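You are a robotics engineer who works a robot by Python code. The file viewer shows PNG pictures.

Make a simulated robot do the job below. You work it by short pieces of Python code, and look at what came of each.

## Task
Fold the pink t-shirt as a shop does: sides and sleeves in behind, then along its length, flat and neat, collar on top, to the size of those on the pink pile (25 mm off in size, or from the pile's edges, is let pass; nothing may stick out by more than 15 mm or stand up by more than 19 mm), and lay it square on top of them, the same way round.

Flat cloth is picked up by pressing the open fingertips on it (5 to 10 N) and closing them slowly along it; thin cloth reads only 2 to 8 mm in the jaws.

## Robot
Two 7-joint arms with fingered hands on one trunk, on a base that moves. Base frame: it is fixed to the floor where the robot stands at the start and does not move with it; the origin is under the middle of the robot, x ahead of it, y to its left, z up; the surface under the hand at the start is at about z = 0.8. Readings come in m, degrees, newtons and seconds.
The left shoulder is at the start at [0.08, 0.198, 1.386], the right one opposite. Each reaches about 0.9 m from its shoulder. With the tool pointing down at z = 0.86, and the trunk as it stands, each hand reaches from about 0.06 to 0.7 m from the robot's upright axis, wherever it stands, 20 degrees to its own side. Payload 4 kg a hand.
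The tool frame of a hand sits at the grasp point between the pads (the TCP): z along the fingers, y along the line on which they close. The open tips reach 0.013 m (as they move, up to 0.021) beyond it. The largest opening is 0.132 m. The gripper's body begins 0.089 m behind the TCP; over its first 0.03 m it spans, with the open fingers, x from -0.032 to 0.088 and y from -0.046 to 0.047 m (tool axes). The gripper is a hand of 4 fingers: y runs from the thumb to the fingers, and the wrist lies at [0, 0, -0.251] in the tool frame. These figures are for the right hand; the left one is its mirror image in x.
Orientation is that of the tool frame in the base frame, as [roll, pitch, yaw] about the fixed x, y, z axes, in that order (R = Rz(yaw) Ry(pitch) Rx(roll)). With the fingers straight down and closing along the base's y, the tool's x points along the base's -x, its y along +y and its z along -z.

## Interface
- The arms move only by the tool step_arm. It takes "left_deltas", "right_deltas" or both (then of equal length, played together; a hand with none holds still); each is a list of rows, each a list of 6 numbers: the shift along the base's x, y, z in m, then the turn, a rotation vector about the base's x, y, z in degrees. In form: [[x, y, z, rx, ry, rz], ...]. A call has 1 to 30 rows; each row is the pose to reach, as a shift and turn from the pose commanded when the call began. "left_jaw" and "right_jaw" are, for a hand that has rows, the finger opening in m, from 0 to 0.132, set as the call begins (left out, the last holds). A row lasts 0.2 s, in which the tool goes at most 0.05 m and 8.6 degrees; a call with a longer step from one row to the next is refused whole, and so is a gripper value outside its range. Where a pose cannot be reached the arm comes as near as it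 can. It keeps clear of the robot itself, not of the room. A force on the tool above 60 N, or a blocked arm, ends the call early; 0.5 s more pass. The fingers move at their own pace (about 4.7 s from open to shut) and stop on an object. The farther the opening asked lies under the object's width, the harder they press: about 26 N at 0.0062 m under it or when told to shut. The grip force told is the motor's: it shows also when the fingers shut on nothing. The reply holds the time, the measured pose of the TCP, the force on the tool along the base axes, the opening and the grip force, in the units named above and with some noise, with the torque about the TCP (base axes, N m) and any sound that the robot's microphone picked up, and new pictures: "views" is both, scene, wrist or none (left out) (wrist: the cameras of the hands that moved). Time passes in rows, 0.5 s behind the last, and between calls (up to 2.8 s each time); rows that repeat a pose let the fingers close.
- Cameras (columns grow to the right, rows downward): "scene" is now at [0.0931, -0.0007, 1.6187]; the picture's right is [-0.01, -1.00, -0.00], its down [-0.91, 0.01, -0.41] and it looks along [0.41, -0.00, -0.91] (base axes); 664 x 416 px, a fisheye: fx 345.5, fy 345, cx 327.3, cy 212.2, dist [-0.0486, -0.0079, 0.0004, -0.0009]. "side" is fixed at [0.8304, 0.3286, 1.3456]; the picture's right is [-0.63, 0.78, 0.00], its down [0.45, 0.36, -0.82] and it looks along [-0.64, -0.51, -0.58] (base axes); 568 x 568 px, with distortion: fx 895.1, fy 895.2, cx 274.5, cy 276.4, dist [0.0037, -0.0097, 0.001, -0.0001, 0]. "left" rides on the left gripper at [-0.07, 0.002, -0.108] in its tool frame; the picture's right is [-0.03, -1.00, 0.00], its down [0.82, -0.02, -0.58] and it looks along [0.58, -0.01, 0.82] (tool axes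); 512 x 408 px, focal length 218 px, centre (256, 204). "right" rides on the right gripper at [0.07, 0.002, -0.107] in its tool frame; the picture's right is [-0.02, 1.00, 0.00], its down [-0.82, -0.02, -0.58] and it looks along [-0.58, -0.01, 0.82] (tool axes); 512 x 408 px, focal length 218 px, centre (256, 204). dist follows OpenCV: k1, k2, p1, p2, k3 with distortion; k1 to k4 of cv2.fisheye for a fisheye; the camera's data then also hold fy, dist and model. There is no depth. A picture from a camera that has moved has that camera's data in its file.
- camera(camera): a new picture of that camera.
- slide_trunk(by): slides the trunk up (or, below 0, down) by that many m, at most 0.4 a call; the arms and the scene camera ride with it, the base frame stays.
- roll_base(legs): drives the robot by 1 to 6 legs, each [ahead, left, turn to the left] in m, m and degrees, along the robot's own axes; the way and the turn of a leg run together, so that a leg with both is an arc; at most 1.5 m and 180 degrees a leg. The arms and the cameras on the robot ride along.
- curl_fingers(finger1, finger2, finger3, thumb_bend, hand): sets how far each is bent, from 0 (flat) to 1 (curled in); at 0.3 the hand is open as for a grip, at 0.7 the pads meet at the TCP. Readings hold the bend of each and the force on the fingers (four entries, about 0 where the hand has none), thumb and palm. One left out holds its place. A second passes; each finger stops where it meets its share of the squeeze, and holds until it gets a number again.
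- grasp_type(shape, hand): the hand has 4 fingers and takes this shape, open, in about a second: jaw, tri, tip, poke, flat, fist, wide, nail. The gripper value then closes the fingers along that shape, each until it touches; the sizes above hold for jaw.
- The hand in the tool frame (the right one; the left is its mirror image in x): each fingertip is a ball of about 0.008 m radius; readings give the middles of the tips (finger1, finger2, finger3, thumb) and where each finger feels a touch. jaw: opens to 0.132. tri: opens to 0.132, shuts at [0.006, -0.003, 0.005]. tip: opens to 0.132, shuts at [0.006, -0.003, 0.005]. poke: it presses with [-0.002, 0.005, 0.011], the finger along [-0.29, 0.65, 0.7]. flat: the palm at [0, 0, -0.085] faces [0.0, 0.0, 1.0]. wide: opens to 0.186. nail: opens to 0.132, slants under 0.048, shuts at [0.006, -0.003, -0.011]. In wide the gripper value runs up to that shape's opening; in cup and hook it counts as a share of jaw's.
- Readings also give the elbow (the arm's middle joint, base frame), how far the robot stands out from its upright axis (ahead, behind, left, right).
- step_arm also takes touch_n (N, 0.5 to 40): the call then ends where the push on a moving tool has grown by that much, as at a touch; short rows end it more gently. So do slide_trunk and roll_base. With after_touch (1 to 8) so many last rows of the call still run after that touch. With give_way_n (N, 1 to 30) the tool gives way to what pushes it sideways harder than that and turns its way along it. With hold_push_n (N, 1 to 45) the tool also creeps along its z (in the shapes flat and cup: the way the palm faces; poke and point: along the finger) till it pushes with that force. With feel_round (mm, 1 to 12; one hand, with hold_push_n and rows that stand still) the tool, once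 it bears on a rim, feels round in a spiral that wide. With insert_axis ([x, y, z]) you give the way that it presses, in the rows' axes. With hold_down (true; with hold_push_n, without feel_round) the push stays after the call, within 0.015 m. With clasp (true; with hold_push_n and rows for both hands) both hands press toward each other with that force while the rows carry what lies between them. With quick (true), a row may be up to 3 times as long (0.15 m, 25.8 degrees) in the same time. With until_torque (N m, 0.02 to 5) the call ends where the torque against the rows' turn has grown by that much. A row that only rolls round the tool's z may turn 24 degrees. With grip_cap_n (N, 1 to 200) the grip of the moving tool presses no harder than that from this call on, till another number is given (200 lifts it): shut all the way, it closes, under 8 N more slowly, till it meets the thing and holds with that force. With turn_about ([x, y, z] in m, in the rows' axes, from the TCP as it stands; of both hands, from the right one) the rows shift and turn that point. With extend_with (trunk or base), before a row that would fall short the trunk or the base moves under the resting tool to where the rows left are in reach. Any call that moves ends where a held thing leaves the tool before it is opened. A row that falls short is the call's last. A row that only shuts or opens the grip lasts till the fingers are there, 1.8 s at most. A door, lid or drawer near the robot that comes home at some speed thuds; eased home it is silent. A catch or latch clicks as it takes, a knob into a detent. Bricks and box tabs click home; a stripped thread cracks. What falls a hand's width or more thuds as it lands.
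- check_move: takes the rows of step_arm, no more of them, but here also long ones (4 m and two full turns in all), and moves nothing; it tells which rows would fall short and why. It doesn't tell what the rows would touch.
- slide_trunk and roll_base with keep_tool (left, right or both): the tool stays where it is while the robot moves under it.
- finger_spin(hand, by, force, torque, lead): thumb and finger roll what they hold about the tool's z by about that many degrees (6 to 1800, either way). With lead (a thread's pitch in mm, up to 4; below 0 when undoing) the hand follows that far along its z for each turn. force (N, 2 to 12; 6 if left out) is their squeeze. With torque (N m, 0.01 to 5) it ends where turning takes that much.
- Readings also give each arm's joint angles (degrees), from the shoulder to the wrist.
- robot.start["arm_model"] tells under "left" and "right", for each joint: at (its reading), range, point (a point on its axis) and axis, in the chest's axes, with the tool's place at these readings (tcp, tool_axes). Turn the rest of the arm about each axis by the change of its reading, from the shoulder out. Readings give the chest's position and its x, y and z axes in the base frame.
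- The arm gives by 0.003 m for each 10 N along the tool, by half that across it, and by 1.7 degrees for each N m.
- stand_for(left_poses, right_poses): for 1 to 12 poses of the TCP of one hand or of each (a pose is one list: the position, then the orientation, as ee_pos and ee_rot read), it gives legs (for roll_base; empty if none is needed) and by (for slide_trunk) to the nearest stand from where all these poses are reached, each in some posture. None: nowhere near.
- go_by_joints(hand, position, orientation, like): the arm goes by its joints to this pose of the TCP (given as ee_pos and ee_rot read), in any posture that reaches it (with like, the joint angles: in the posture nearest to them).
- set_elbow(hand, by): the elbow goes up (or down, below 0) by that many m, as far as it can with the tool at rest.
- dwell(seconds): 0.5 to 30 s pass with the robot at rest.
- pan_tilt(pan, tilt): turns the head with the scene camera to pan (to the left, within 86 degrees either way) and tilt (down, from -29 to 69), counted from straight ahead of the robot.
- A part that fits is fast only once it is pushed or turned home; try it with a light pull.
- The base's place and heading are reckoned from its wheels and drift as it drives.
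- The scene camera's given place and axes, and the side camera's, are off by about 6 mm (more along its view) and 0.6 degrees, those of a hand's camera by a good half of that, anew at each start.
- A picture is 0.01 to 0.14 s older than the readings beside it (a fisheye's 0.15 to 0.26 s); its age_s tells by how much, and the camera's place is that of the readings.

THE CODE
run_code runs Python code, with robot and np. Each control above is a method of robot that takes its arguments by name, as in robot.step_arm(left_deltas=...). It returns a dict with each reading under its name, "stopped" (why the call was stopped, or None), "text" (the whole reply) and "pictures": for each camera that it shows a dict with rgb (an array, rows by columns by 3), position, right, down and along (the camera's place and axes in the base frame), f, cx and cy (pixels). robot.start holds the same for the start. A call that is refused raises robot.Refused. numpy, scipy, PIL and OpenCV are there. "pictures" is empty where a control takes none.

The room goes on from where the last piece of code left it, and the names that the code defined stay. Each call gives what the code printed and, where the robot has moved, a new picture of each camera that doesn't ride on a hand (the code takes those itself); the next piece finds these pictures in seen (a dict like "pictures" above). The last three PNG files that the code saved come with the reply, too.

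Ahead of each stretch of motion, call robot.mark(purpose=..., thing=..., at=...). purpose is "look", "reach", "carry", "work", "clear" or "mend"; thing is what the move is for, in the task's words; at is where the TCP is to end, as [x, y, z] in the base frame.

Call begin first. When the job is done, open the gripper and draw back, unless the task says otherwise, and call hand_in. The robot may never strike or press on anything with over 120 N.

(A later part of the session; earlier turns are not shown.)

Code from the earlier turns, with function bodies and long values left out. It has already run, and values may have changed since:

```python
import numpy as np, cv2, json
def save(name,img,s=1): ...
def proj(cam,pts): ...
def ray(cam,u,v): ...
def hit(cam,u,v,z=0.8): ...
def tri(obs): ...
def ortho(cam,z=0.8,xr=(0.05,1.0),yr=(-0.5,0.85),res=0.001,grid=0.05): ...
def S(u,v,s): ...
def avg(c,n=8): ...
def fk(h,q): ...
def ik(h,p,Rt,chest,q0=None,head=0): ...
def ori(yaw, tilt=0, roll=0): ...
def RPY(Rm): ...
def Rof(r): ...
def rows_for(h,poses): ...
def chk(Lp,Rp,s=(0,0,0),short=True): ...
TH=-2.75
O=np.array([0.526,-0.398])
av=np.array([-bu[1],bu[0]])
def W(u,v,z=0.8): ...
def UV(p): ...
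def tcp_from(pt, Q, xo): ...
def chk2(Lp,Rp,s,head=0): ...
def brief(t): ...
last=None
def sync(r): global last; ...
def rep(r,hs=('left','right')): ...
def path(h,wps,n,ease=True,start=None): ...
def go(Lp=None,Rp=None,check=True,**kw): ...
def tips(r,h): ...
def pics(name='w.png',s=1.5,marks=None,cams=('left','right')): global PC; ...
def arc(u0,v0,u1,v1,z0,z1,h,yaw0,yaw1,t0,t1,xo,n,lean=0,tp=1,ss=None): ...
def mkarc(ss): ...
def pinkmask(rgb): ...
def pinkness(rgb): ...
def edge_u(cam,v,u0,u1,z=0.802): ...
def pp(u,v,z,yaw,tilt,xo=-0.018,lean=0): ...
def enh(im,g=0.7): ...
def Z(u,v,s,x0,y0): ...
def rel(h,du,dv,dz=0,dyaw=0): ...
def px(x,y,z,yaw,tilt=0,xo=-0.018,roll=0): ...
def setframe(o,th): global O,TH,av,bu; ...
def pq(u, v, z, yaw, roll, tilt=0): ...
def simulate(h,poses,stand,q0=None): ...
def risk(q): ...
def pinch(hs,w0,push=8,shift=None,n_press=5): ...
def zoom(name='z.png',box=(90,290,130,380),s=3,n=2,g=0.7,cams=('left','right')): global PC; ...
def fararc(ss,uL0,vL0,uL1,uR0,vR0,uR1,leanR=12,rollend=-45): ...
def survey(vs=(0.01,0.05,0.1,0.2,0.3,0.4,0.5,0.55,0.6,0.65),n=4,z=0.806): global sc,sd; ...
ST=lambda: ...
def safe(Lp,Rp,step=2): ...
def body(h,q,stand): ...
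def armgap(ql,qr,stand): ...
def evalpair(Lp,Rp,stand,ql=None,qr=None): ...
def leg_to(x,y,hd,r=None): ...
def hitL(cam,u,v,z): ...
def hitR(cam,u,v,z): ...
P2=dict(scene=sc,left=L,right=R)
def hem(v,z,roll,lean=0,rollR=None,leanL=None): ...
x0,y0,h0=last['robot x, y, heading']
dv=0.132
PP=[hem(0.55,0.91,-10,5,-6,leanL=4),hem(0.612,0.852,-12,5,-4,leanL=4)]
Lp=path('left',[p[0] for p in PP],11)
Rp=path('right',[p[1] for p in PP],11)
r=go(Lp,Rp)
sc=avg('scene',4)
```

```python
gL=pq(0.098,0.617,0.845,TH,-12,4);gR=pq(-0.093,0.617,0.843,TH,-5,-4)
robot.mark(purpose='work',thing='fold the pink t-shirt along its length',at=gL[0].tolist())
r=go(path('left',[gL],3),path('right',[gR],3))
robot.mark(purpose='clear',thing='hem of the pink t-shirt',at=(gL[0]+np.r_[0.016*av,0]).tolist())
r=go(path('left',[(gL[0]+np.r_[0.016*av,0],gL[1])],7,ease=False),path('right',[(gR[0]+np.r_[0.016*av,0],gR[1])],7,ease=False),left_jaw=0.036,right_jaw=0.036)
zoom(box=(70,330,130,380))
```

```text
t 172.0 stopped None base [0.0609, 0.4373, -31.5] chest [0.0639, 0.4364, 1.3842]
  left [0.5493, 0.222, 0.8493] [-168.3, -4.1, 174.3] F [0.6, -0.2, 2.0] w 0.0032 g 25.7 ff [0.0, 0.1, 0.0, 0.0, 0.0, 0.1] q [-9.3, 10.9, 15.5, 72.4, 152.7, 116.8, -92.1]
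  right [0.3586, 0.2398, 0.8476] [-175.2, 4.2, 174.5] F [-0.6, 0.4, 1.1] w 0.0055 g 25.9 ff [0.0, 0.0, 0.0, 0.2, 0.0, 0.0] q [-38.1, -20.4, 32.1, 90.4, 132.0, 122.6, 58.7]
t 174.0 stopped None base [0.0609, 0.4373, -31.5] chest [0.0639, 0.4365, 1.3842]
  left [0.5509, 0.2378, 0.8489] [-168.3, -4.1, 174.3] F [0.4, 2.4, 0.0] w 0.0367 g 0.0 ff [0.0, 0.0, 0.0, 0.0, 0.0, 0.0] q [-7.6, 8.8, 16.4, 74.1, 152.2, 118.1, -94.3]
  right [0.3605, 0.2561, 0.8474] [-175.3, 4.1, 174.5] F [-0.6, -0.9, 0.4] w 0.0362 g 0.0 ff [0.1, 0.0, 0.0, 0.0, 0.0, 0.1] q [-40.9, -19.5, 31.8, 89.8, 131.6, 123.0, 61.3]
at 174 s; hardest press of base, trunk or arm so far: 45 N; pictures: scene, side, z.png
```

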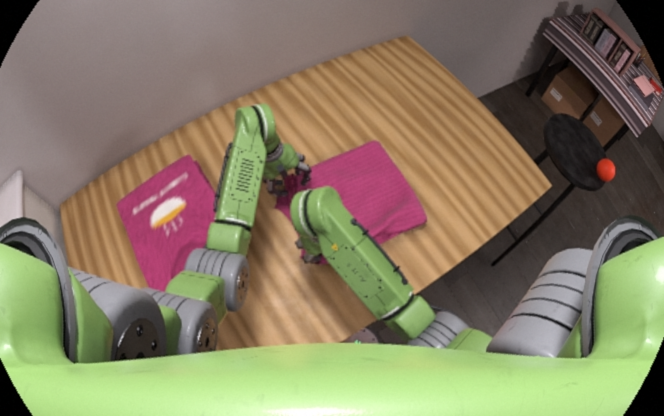

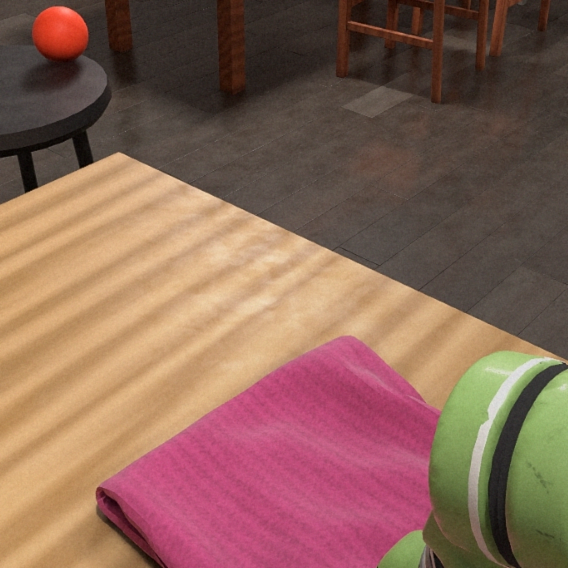

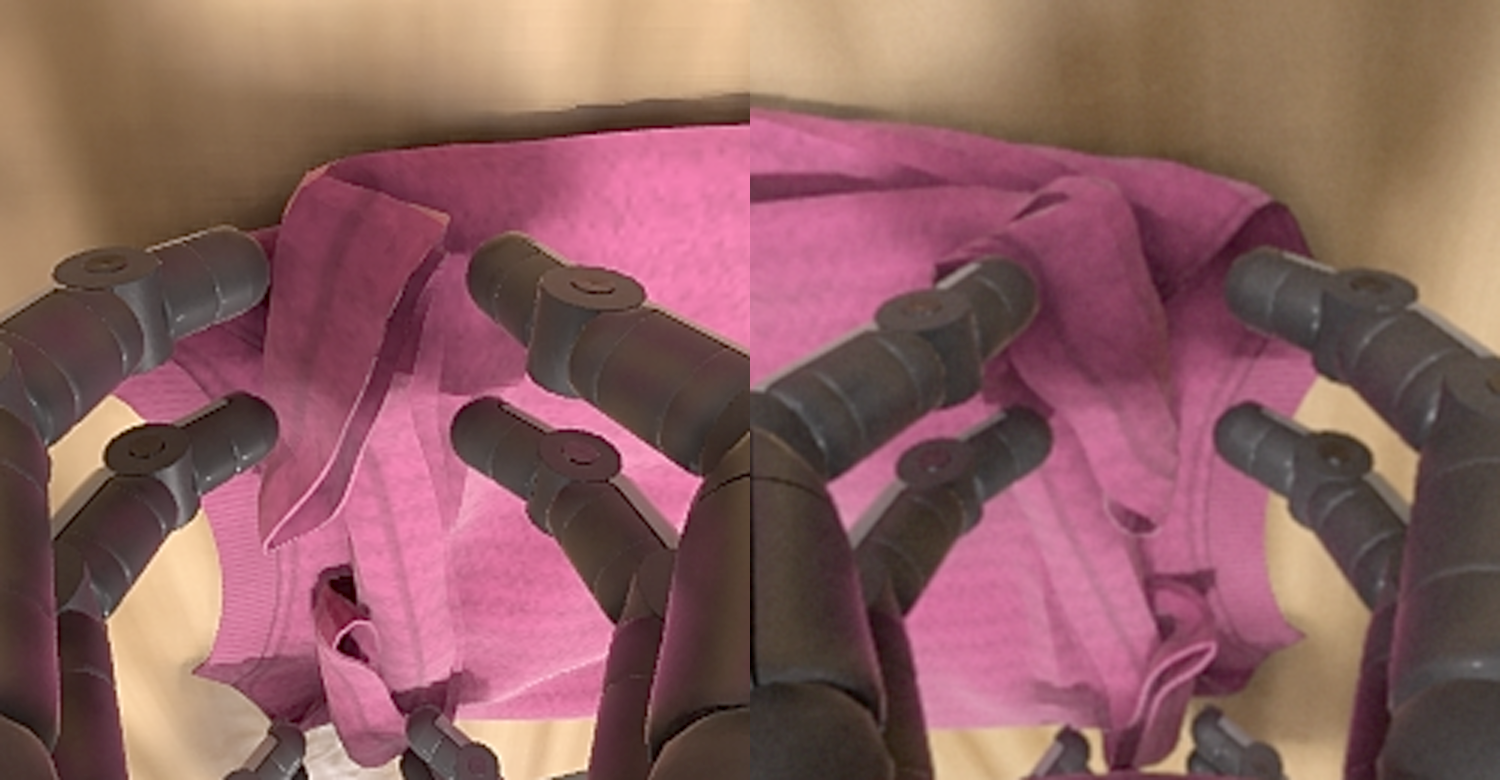

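```python
Lp=path('left',[pq(0.095,0.662,0.840,TH,-3,3),pq(0.093,0.70,0.835,TH,0,2)],9)
Rp=path('right',[pq(-0.090,0.662,0.837,TH,-1,-3),pq(-0.088,0.70,0.832,TH,0,-2)],9)
Lp+=path('left',[pq(0.095,0.715,0.85,TH,0,3),pq(0.10,0.70,0.92,TH,0,4)],7,start=Lp[-1])
Rp+=path('right',[pq(-0.09,0.715,0.85,TH,0,-3),pq(-0.11,0.69,0.92,TH,0,-4)],7,start=Rp[-1])
print(evalpair(Lp[::3],Rp[::3],ST())[0])
robot.mark(purpose='clear',thing='hem of the pink t-shirt',at=Lp[-1][0].tolist())
r=go(Lp,Rp)
pics()
sc=avg('scene',4);sd=avg('side',2)
save('o_scene.png',ortho(sc,z=0.815,xr=(0.2,0.7),yr=(-0.2,0.45),res=0.0006))
```

```text
['e0/0 r-0/-36 g22', 'e0/0 r-0/-34 g6', 'e0/0 r-0/-30 g-12', 'e0/0 r-0/-29 g-17', 'e0/0 r-0/-39 g1', 'e0/0 r-0/-53 g27']
t 177.9 stopped None base [0.0609, 0.4373, -31.5] chest [0.0637, 0.4366, 1.3842]
  left [0.5592, 0.3034, 0.9243] [179.8, -3.7, 174.3] F [1.0, 1.1, 0.0] w 0.0367 g 0.1 ff [0.1, 0.1, 0.0, 0.0, 0.0, 0.0] q [-6.0, 0.6, 36.2, 73.7, 119.9, 150.2, -119.4]
  right [0.3484, 0.3142, 0.9243] [179.8, 3.9, 174.2] F [-0.9, 0.3, -1.1] w 0.0365 g 0.0 ff [0.0, 0.1, 0.1, 0.0, 0.0, 0.1] q [-47.9, -24.1, 44.0, 93.9, 122.9, 142.3, 55.8]
at 178 s; hardest press of base, trunk or arm so far: 45 N; pictures: scene, side, w.png, o_scene.png
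```

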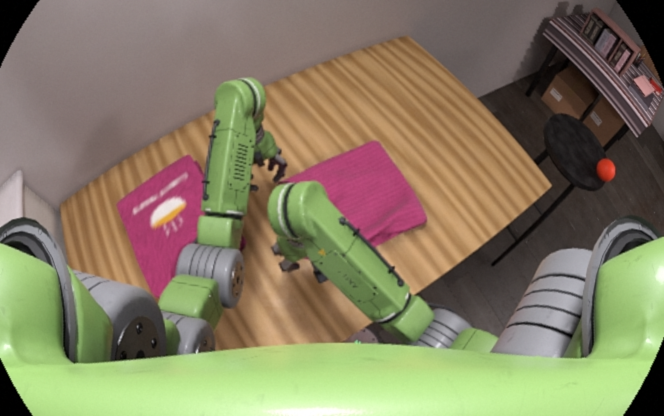

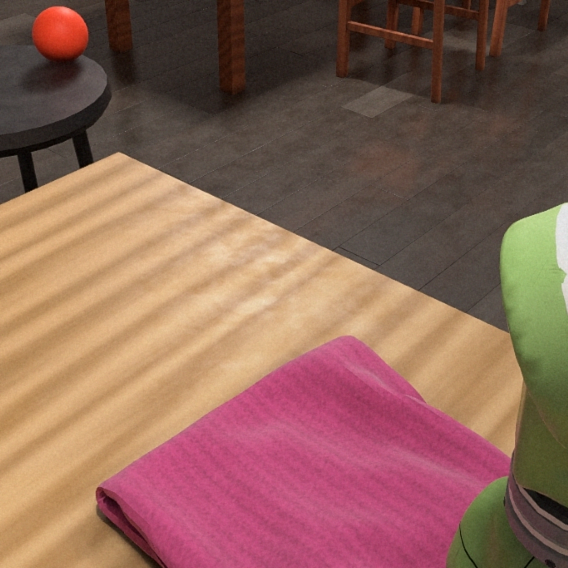

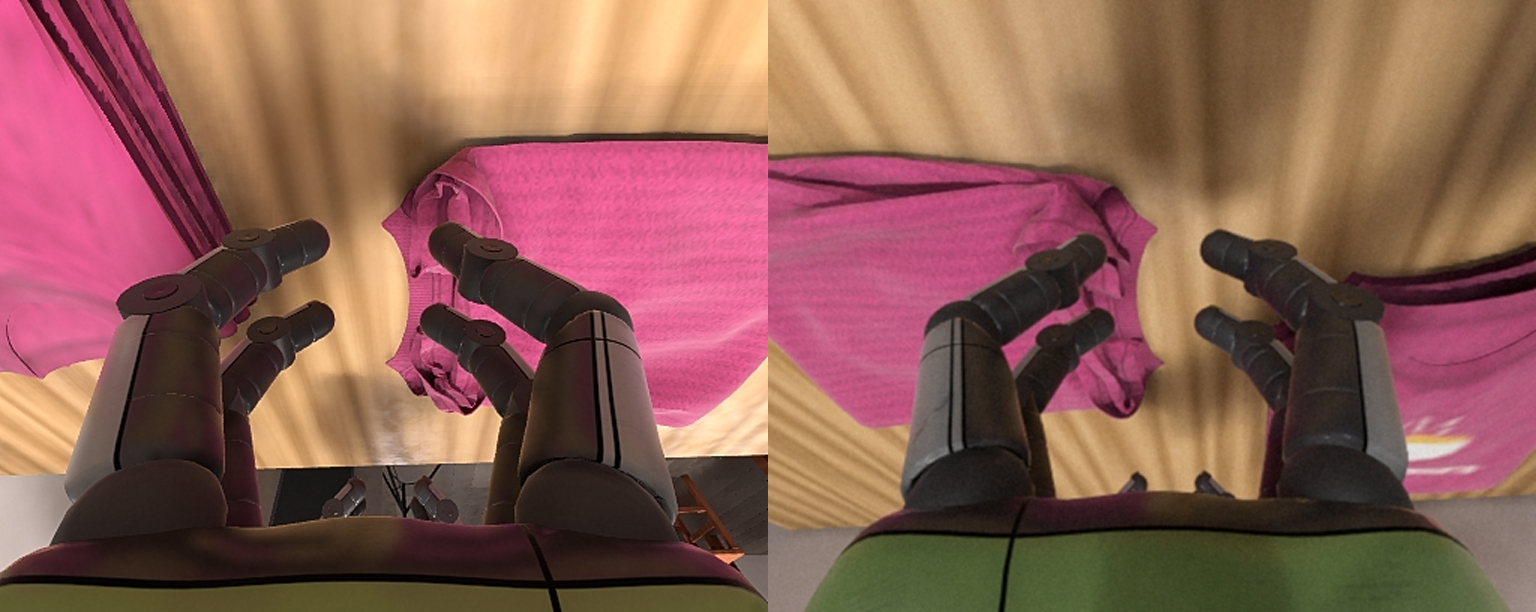

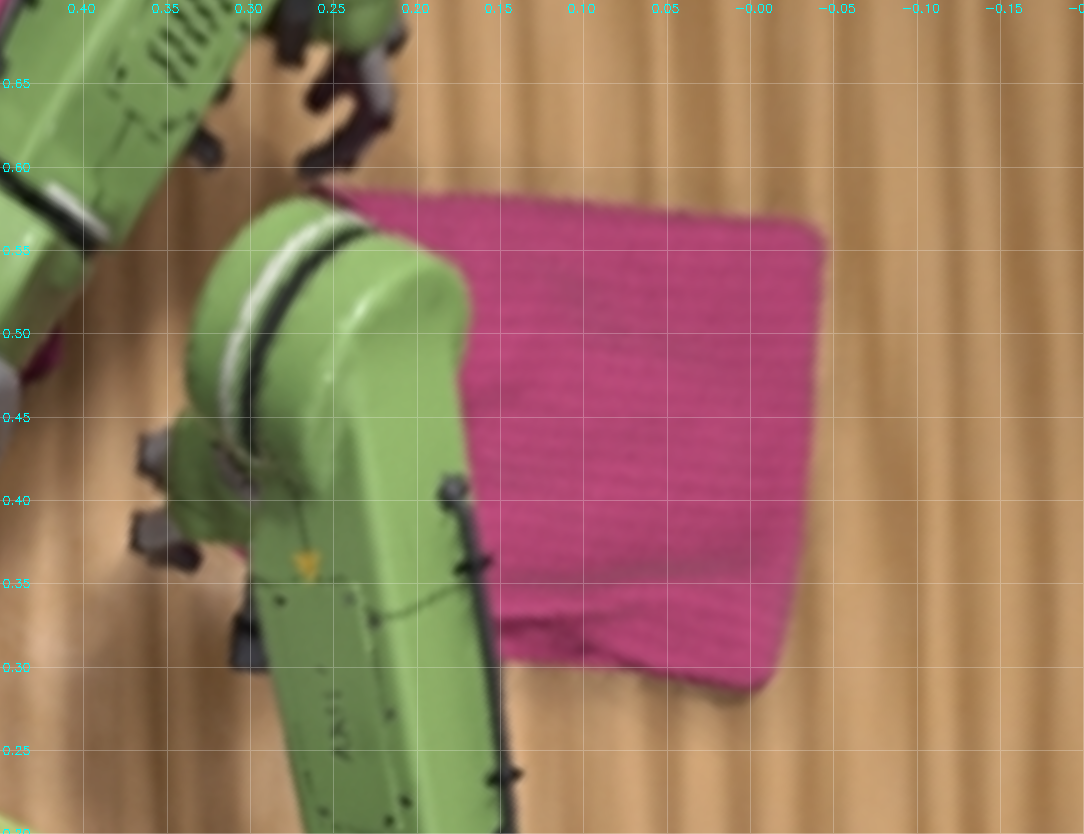

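```python
L=avg('left',3);R=avg('right',6);P3=dict(left=L,right=R,scene=sc)
save('z.png',np.hstack([enh(cv2.resize(L['rgb'][80:290,230:380],None,fx=5,fy=5,interpolation=cv2.INTER_CUBIC),0.75),enh(cv2.resize(R['rgb'][90:300,130:280],None,fx=5,fy=5,interpolation=cv2.INTER_CUBIC),0.75)]))
ims=[ortho(c,z=0.853,xr=(0.38,0.86),yr=(0.36,0.76),res=0.0008) for c in (P2['right'],R,sc)]
save('pile.png',np.hstack(ims))
ims=[ortho(c,z=0.853,xr=(0.38,0.86),yr=(0.36,0.76),res=0.0008) for c in (P2['left'],L,P2['scene'])]
save('pile2.png',np.hstack(ims))
```

```text
at 178 s; hardest press of base, trunk or arm so far: 45 N; pictures: z.png, pile.png, pile2.png
```

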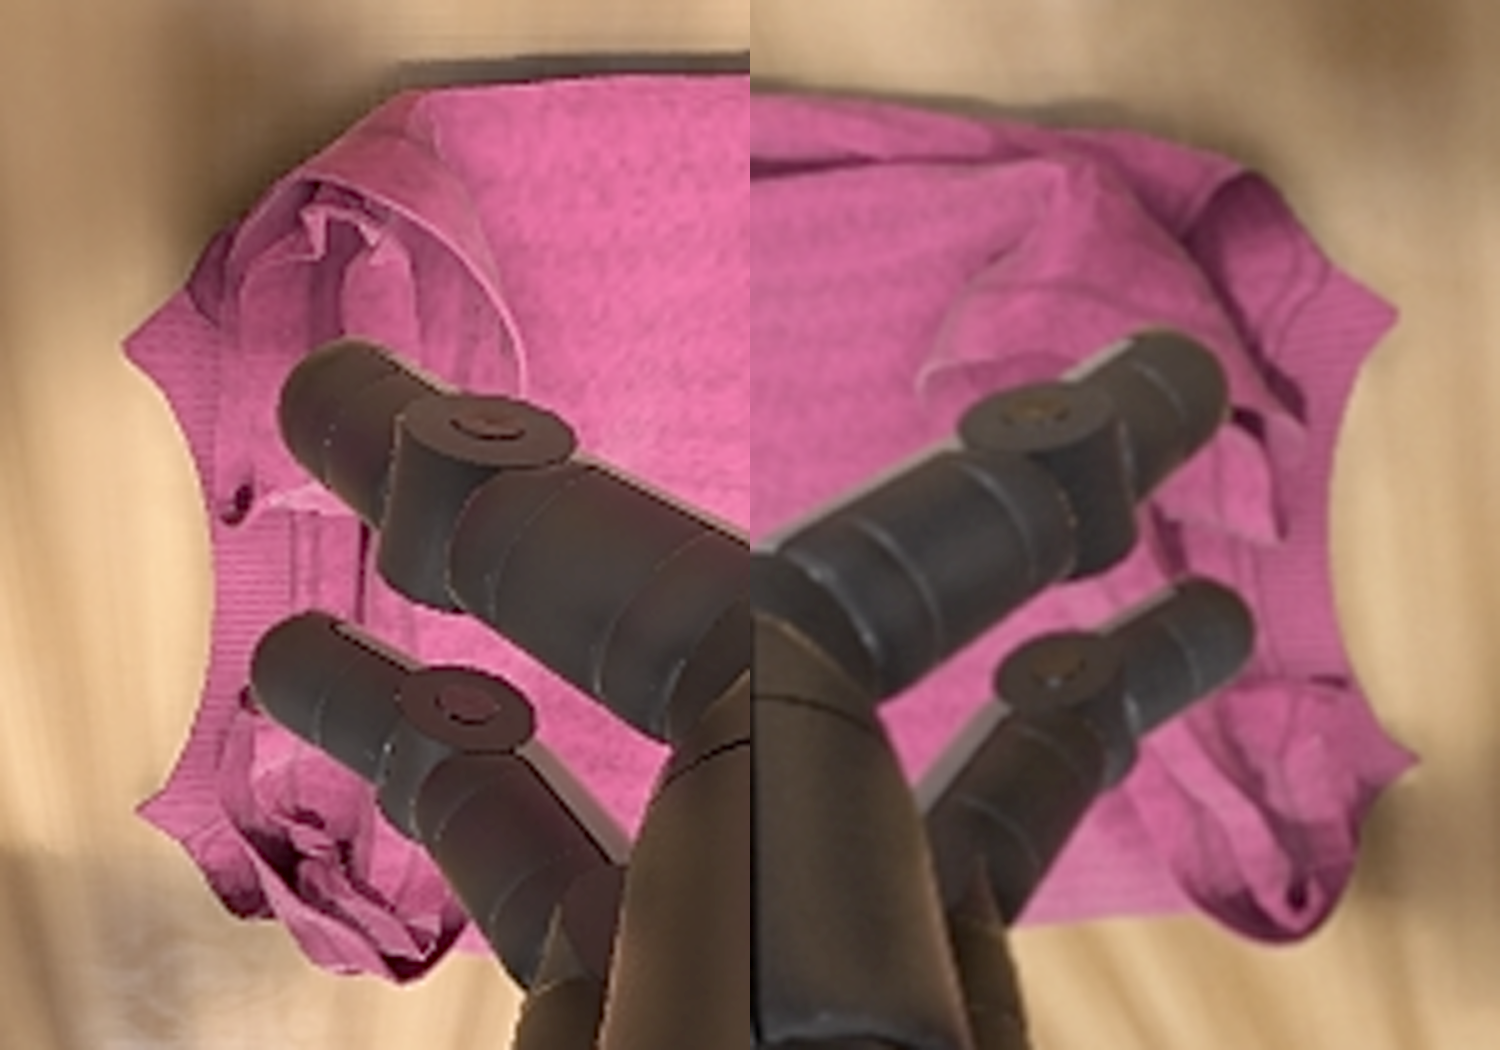

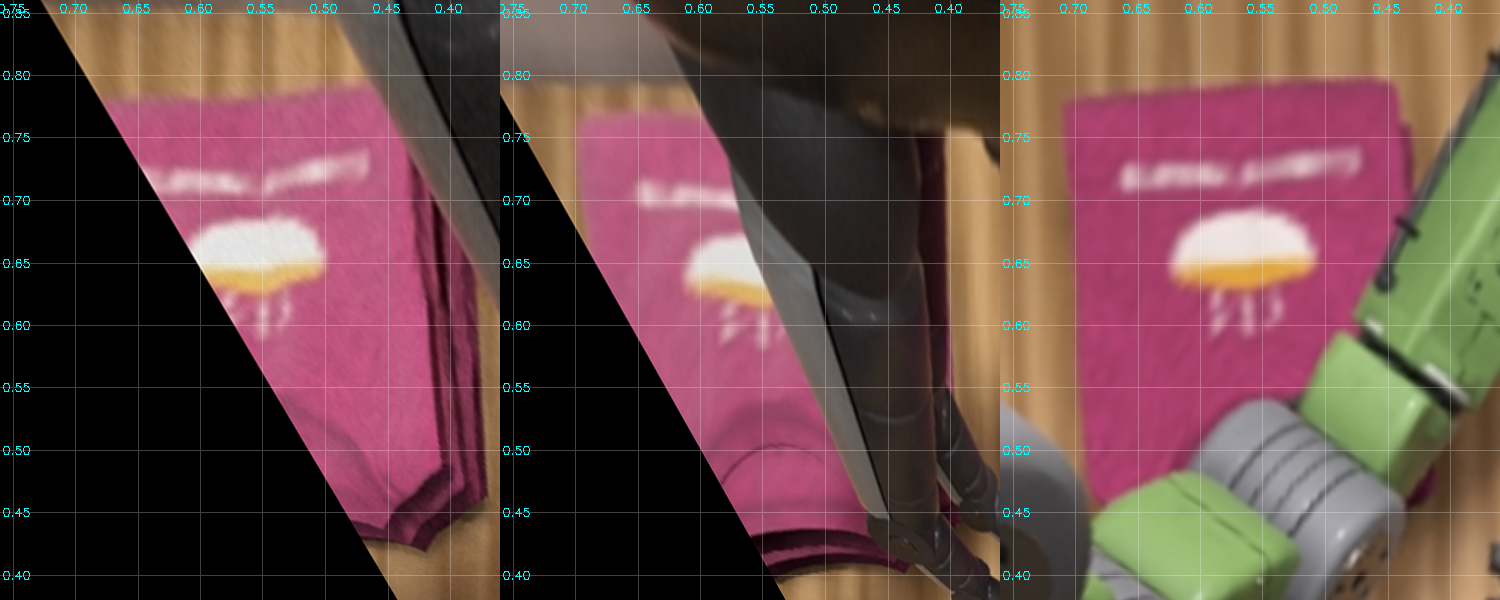

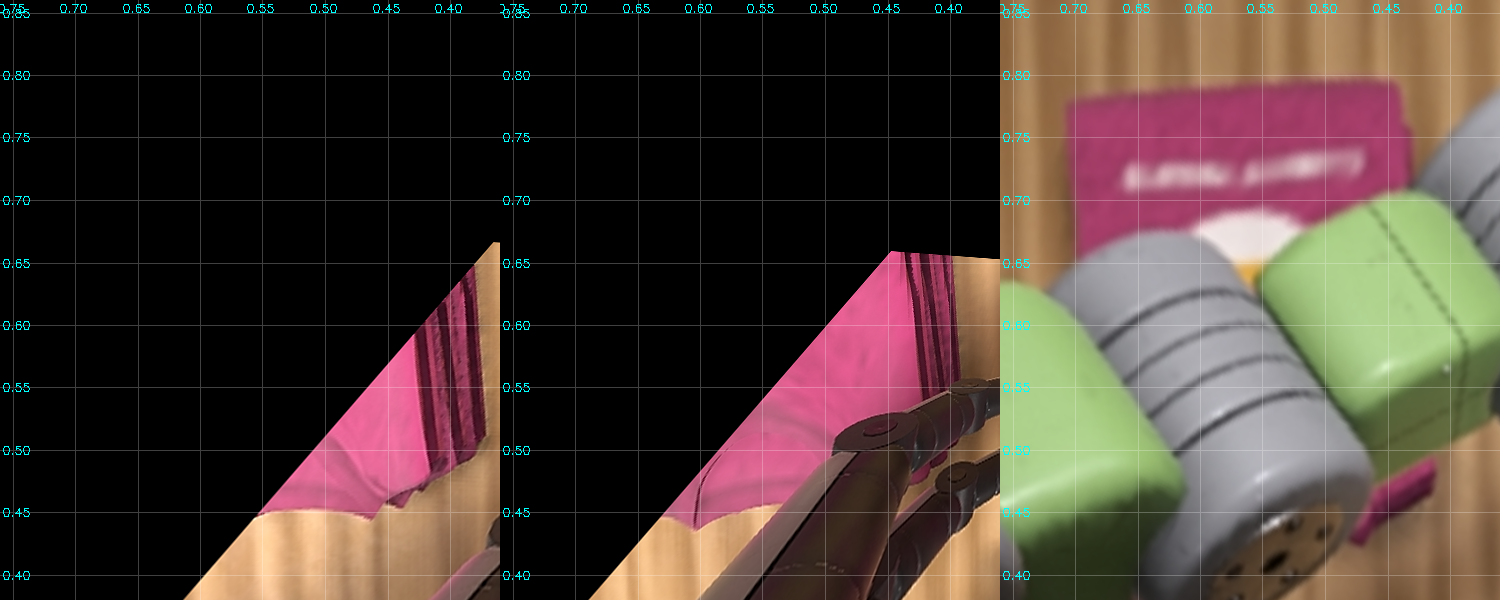

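```python
Lc=dict(L);Lc['cx']=L['cx']-4;Lc['cy']=L['cy']-1;Rc=dict(R);Rc['cy']=R['cy']+4
ZL=lambda u,v:Z(u,v,5,230,80);ZR=lambda u,v:Z(u-750,v,5,130,90)
for n,a,b in [('far collar',(123,347),(1421,762)),('near collar',(135,808),(1398,312)),('far cup outer',(300,172),(1300,940)),('far cup back',(520,360),(1175,865)),('near cup back',(470,940),(920,385)),('near cup top',(400,980),(1100,265)),('far flap end',(235,520),(1345,688)),('near flap end',(245,705),(1283,542))]:
    p,e=tri([(Lc,*ZL(*a)),(Rc,*ZR(*b))]);print(n,p,UV(p),np.round(e,4))
imL=enh(cv2.resize(L['rgb'][80:290,230:380],None,fx=5,fy=5,interpolation=cv2.INTER_CUBIC),0.75);imR=enh(cv2.resize(R['rgb'][90:300,130:280],None,fx=5,fy=5,interpolation=cv2.INTER_CUBIC),0.75)
for im,cam,x0,y0 in [(imL,Lc,230,80),(imR,Rc,130,90)]:
    for u in (-0.11,-0.07,0.07,0.11):
        for v in (0.60,0.64):
            a=proj(cam,W(u,v,0.82));b=proj(cam,W(u,v,0.86));f=lambda q:(int((q[0]-x0+.5)*5),int((q[1]-y0+.5)*5))
            cv2.line(im,f(a),f(b),(0,255,255),1);cv2.circle(im,f(a),3,(0,255,255),-1);cv2.putText(im,'%.2f,%.2f'%(u,v),f(a),0,0.45,(255,255,0),1)
save('z.png',np.hstack([imL,imR]))
```

```text
far collar [0.5277 0.3046 0.797 ] [0.069  0.6961] [0.0008 0.0008]
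near collar [0.3763 0.3131 0.8014] [-0.0825  0.6898] [0.0027 0.0027]
far cup outer [0.5721 0.2651 0.8271] [0.117  0.6611] [0.004 0.004]
far cup back [0.5331 0.227  0.8252] [0.0819 0.6194] [0.0029 0.0029]
near cup back [0.3619 0.2204 0.8412] [-0.0878  0.5961] [0.0048 0.0048]
near cup top [0.345  0.2496 0.8402] [-0.1075  0.6235] [0.0157 0.0157]
far flap end [0.4851 0.2836 0.8055] [0.0286 0.6711] [0.0044 0.0044]
near flap end [0.4281 0.2792 0.8114] [-0.0277  0.6611] [0.002 0.002]
at 178 s; hardest press of base, trunk or arm so far: 45 N; pictures: z.png
```

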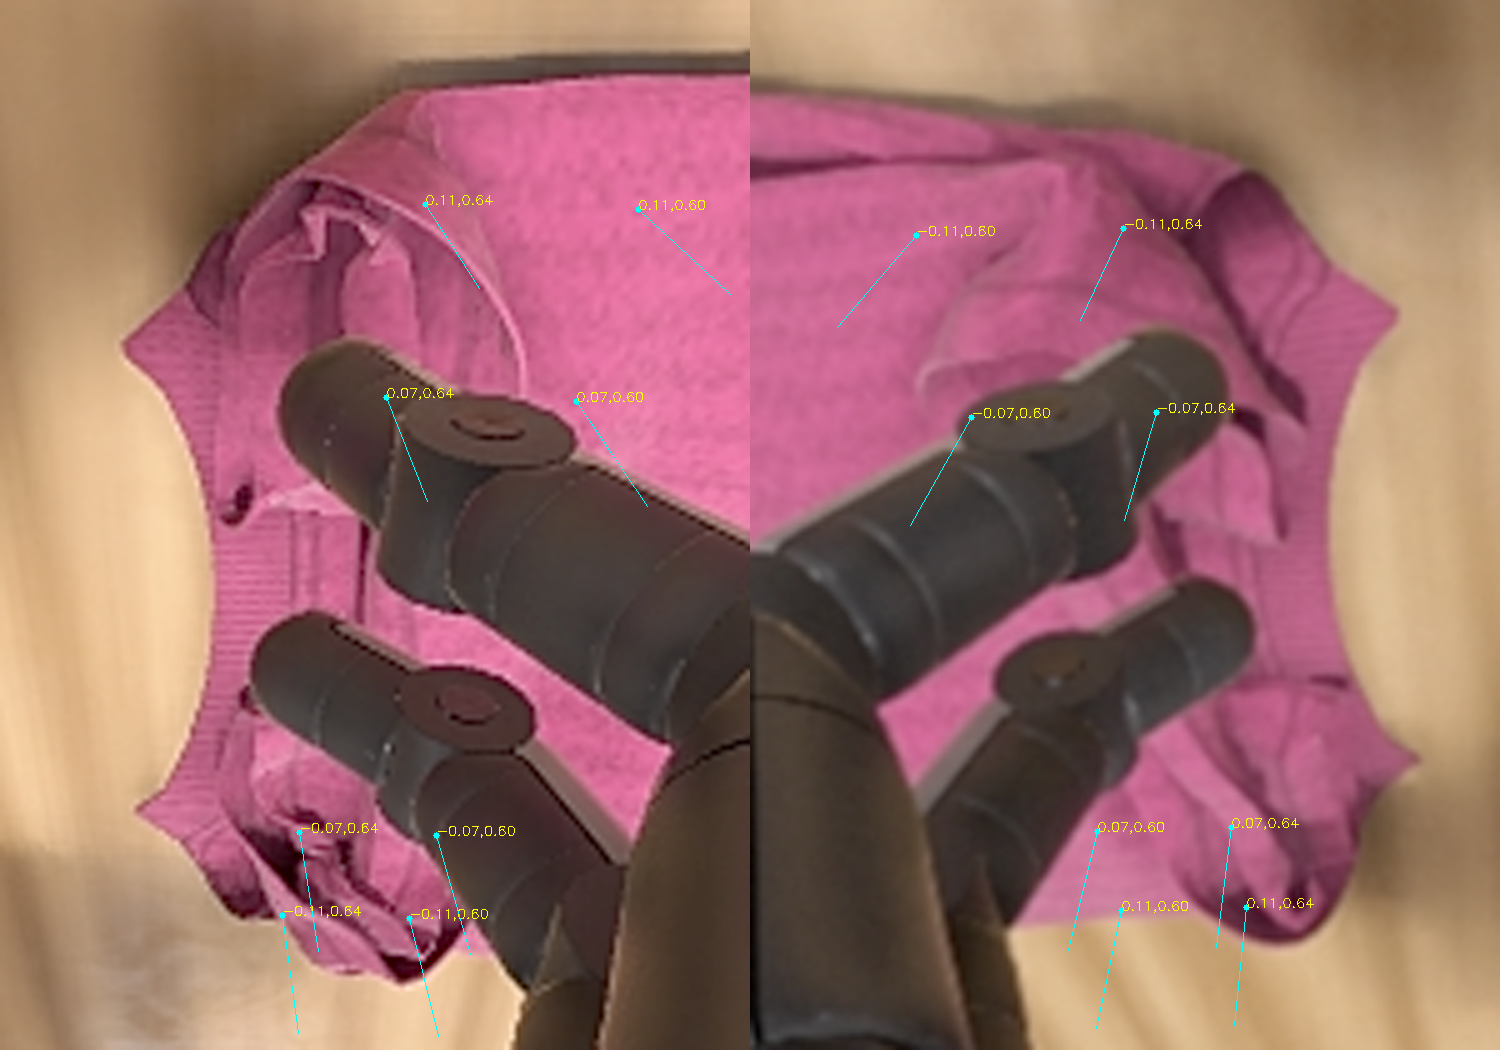

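```python
import time
sc=avg('scene',4); sd=avg('side',4)
save('a.png',sc['rgb'],2); save('b.png',sd['rgb'],2)
pics('c.png',1.5)
rep(last)
```

```text
t 177.9 stopped None base [0.0609, 0.4373, -31.5] chest [0.0637, 0.4366, 1.3842]
  left [0.5592, 0.3034, 0.9243] [179.8, -3.7, 174.3] F [1.0, 1.1, 0.0] w 0.0367 g 0.1 ff [0.1, 0.1, 0.0, 0.0, 0.0, 0.0] q [-6.0, 0.6, 36.2, 73.7, 119.9, 150.2, -119.4]
  right [0.3484, 0.3142, 0.9243] [179.8, 3.9, 174.2] F [-0.9, 0.3, -1.1] w 0.0365 g 0.0 ff [0.0, 0.1, 0.1, 0.0, 0.0, 0.1] q [-47.9, -24.1, 44.0, 93.9, 122.9, 142.3, 55.8]
at 178 s; hardest press of base, trunk or arm so far: 45 N; pictures: a.png, b.png, c.png
```

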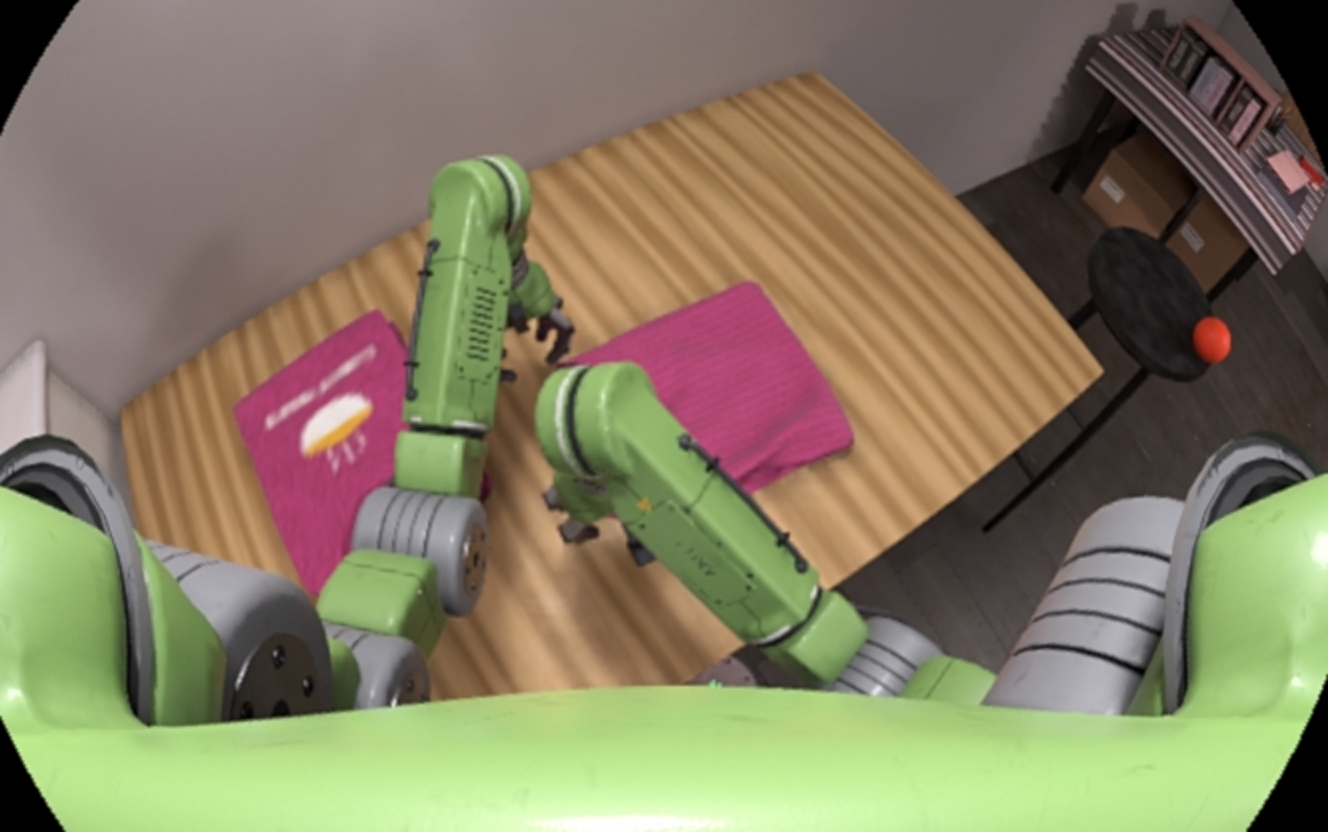

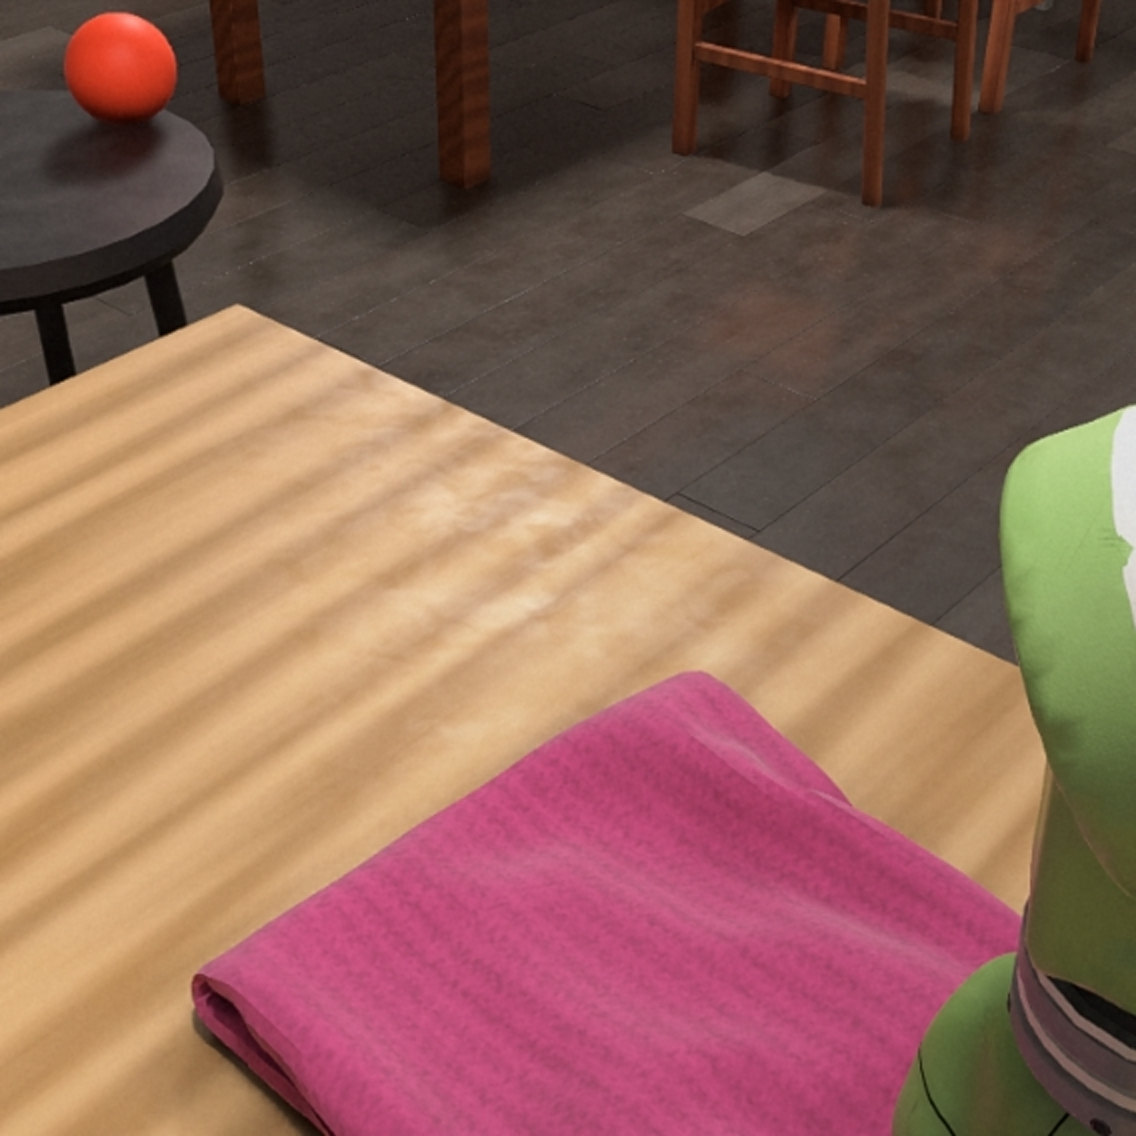

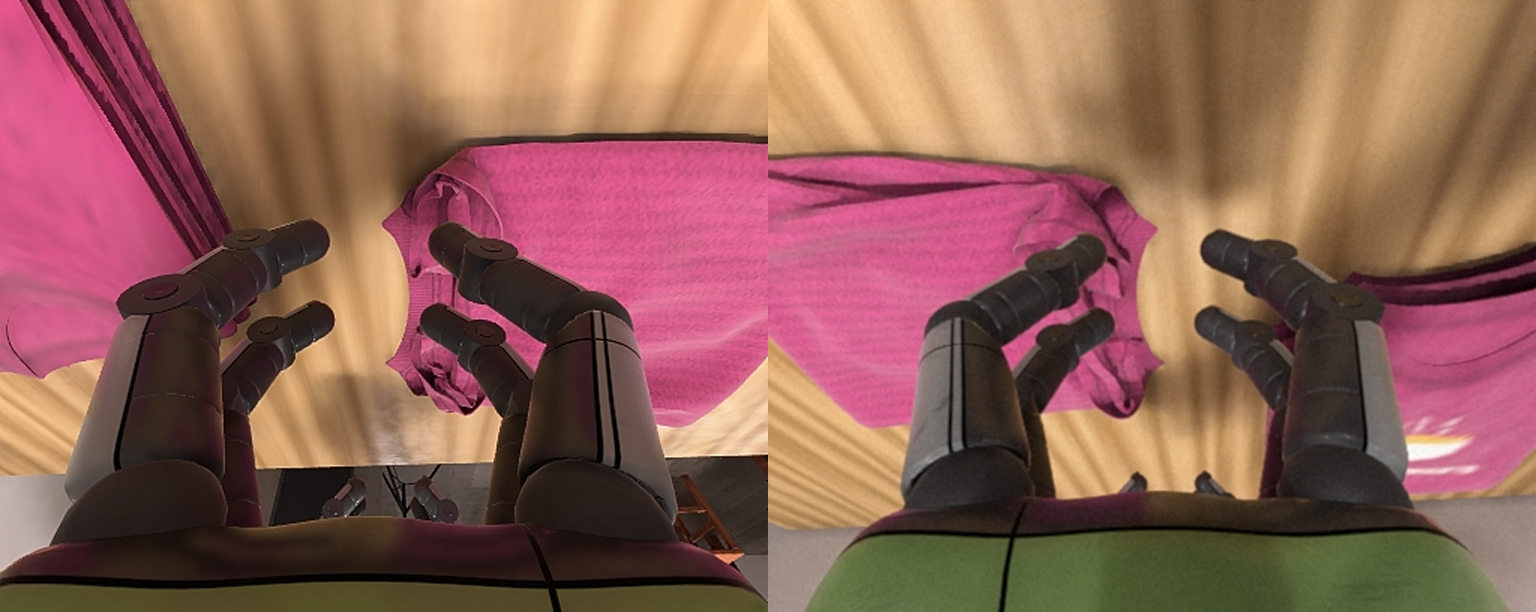

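```python
PC={c:avg(c,6) for c in ['left','right']}
L=PC['left']['rgb'];R=PC['right']['rgb']
save('a.png',enh(cv2.resize(L[80:290,235:400],None,fx=6,fy=6,interpolation=cv2.INTER_CUBIC),0.7))
save('b.png',enh(cv2.resize(R[80:290,110:275],None,fx=6,fy=6,interpolation=cv2.INTER_CUBIC),0.7))
for c in PC: print(c,PC[c]['position'],PC[c]['along'])
print(O,TH)
```

```text
left [0.6355 0.2965 1.0277] [-0.6272  0.0525 -0.7771]
right [0.2725 0.3239 1.0267] [ 0.6276 -0.0741 -0.775 ]
[ 0.3911 -0.3814] -5.6
at 178 s; hardest press of base, trunk or arm so far: 45 N; pictures: a.png, b.png
```

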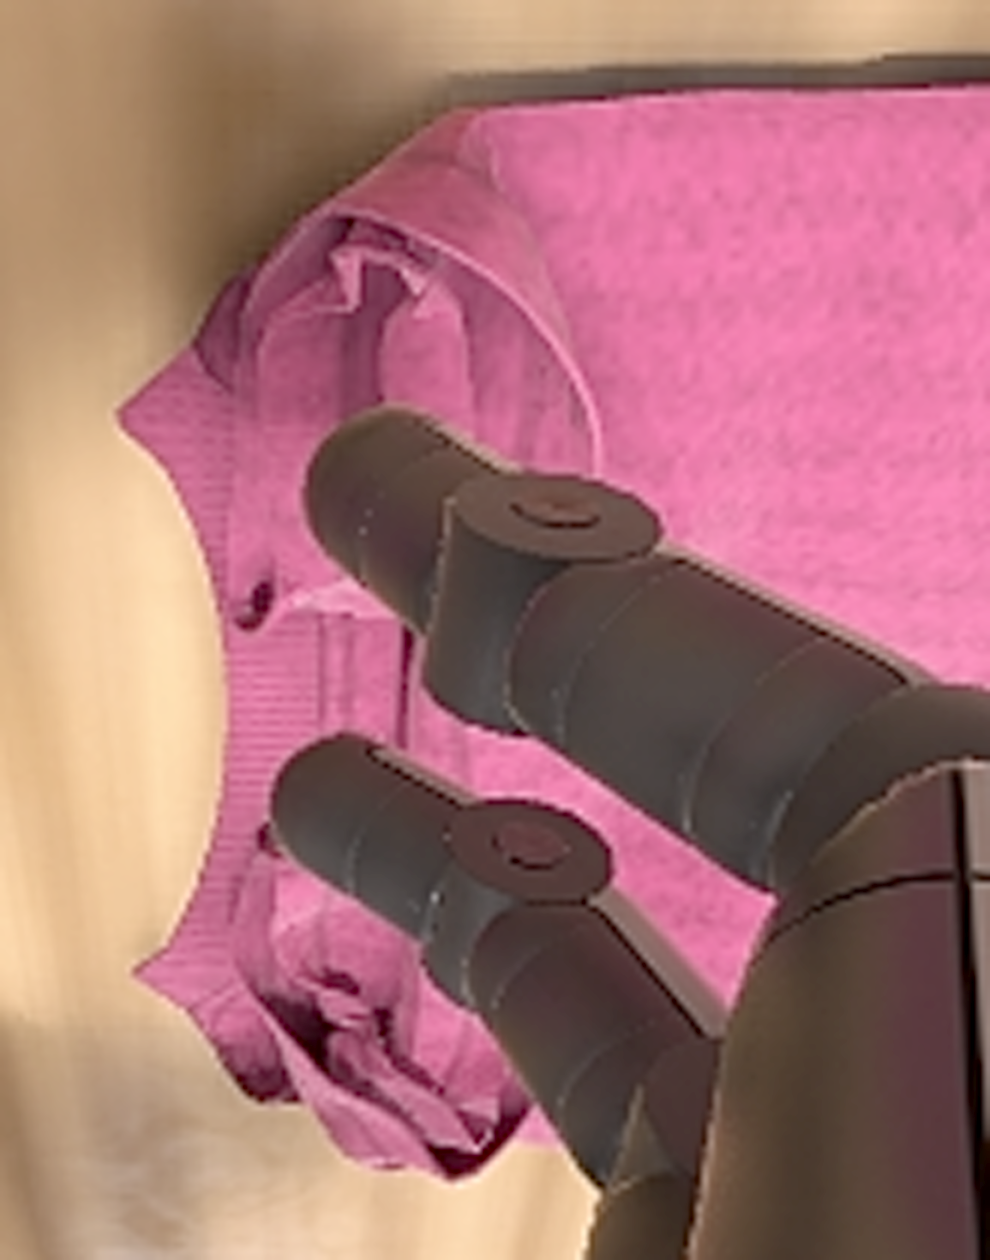

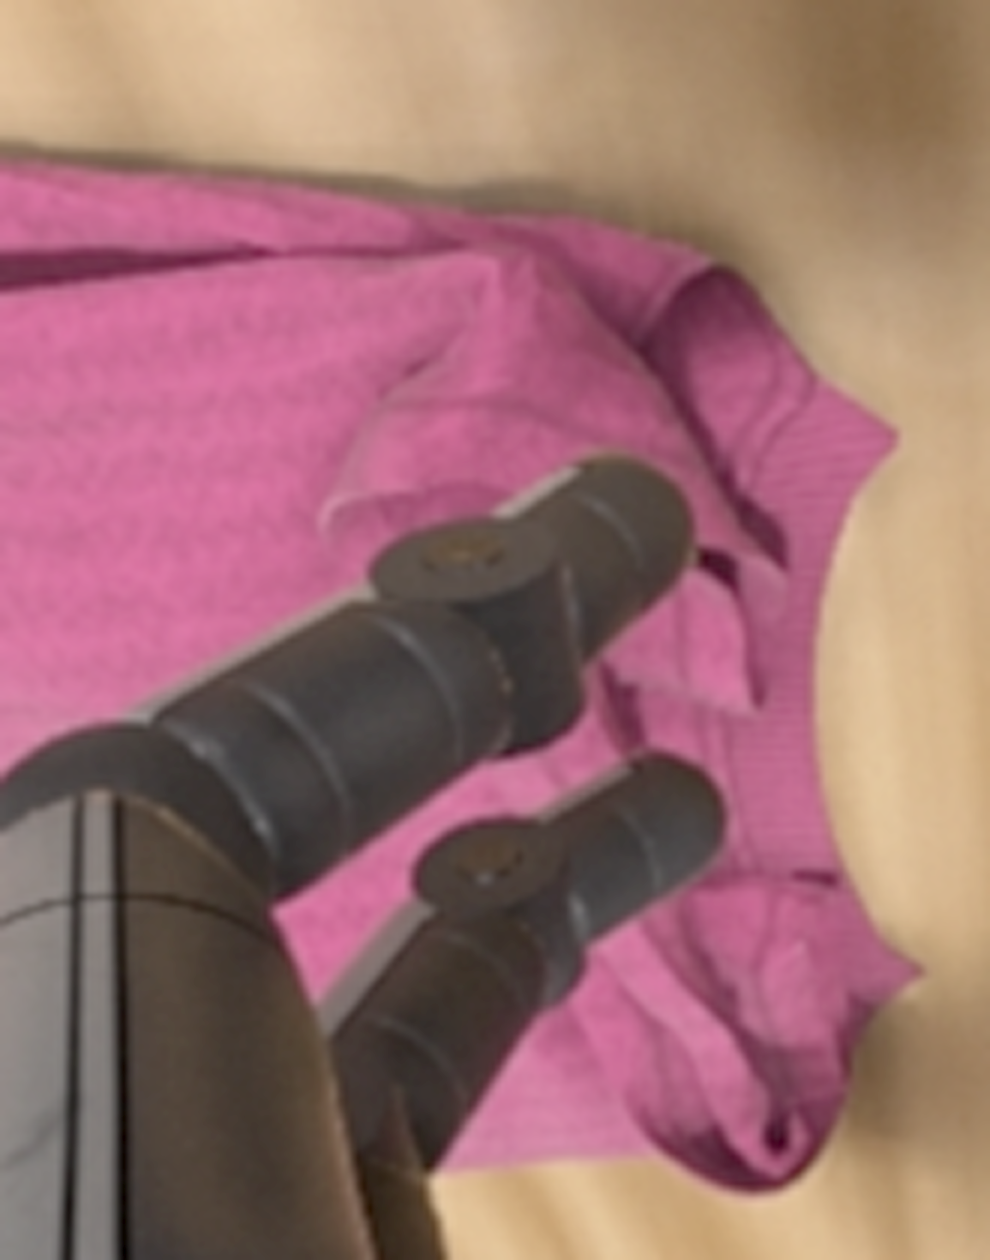

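```python
def Lp_(x,y): u,v=S(x,y,6); return (u+235,v+80)
def Rp_(x,y): u,v=S(x,y,6); return (u+110,v+80)
def tri2(a,b):
    c1,c2=PC['left'],PC['right'];w1=ray(c1,*a);w2=ray(c2,*b)
    A=np.stack([w1,-w2],1);t=np.linalg.lstsq(A,c2['position']-c1['position'],rcond=None)[0]
    p1=c1['position']+t[0]*w1;p2=c2['position']+t[1]*w2;p=(p1+p2)/2
    return np.r_[UV(p),p[2]].round(3),round(np.linalg.norm(p1-p2)*1000,1)
print('collar far',tri2(Lp_(120,415),Rp_(925,970)))
print('collar near',tri2(Lp_(133,972),Rp_(897,435)))
print('near rim -v',tri2(Lp_(530,1105),Rp_(322,520)), tri2(Lp_(460,1178),Rp_(322,520)), tri2(Lp_(490,1150),Rp_(322,520)))
print('near shoulder',tri2(Lp_(260,1098),Rp_(720,268)))
print('far rim top',tri2(Lp_(345,207),Rp_(775,1150)),tri2(Lp_(500,280),Rp_(690,1030)),tri2(Lp_(600,430),Rp_(610,950)))
print('far base',tri2(Lp_(475,112),Rp_(640,1110)))
print('flap end far',tri2(Lp_(245,625),Rp_(835,882)))
print('flap end near',tri2(Lp_(268,840),Rp_(760,712)))
for z in [0.82,0.83,0.84]:
    print(z,[np.round(UV(hit(PC['right'],*Rp_(*p),z)),3).tolist() for p in [(505,255),(322,520),(400,400),(640,380),(690,470)]])
    print(z,[np.round(UV(hit(PC['left'],*Lp_(*p),z)),3).tolist() for p in [(475,112),(345,207),(500,280),(600,430),(370,260)]])
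```

```text
collar far (array([0.072, 0.698, 0.801]), np.float64(2.7))
collar near (array([-0.079,  0.693,  0.803]), np.float64(0.8))
near rim -v (array([-0.084,  0.598,  0.838]), np.float64(0.3)) (array([-0.093,  0.611,  0.854]), np.float64(9.5)) (array([-0.09 ,  0.606,  0.848]), np.float64(5.1))
near shoulder (array([-0.114,  0.661,  0.815]), np.float64(6.0))
far rim top (array([0.116, 0.661, 0.823]), np.float64(10.4)) (array([0.098, 0.633, 0.798]), np.float64(0.9)) (array([0.069, 0.611, 0.795]), np.float64(6.5))
far base (array([0.124, 0.63 , 0.802]), np.float64(27.9))
flap end far (array([0.032, 0.675, 0.809]), np.float64(2.1))
flap end near (array([-0.023,  0.664,  0.813]), np.float64(1.4))
0.82 [[-0.119, 0.632], [-0.074, 0.59], [-0.096, 0.609], [-0.098, 0.65], [-0.081, 0.656]]
0.82 [[0.13, 0.648], [0.116, 0.666], [0.105, 0.64], [0.08, 0.618], [0.108, 0.661]]
0.83 [[-0.122, 0.635], [-0.079, 0.594], [-0.1, 0.613], [-0.102, 0.652], [-0.086, 0.658]]
0.83 [[0.132, 0.651], [0.119, 0.667], [0.109, 0.642], [0.085, 0.621], [0.111, 0.662]]
0.84 [[-0.126, 0.637], [-0.085, 0.599], [-0.105, 0.617], [-0.107, 0.654], [-0.092, 0.659]]
0.84 [[0.134, 0.653], [0.122, 0.669], [0.112, 0.645], [0.09, 0.625], [0.115, 0.664]]
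at 178 s; hardest press of base, trunk or arm so far: 45 N; pictures: none, as the robot has not moved
```

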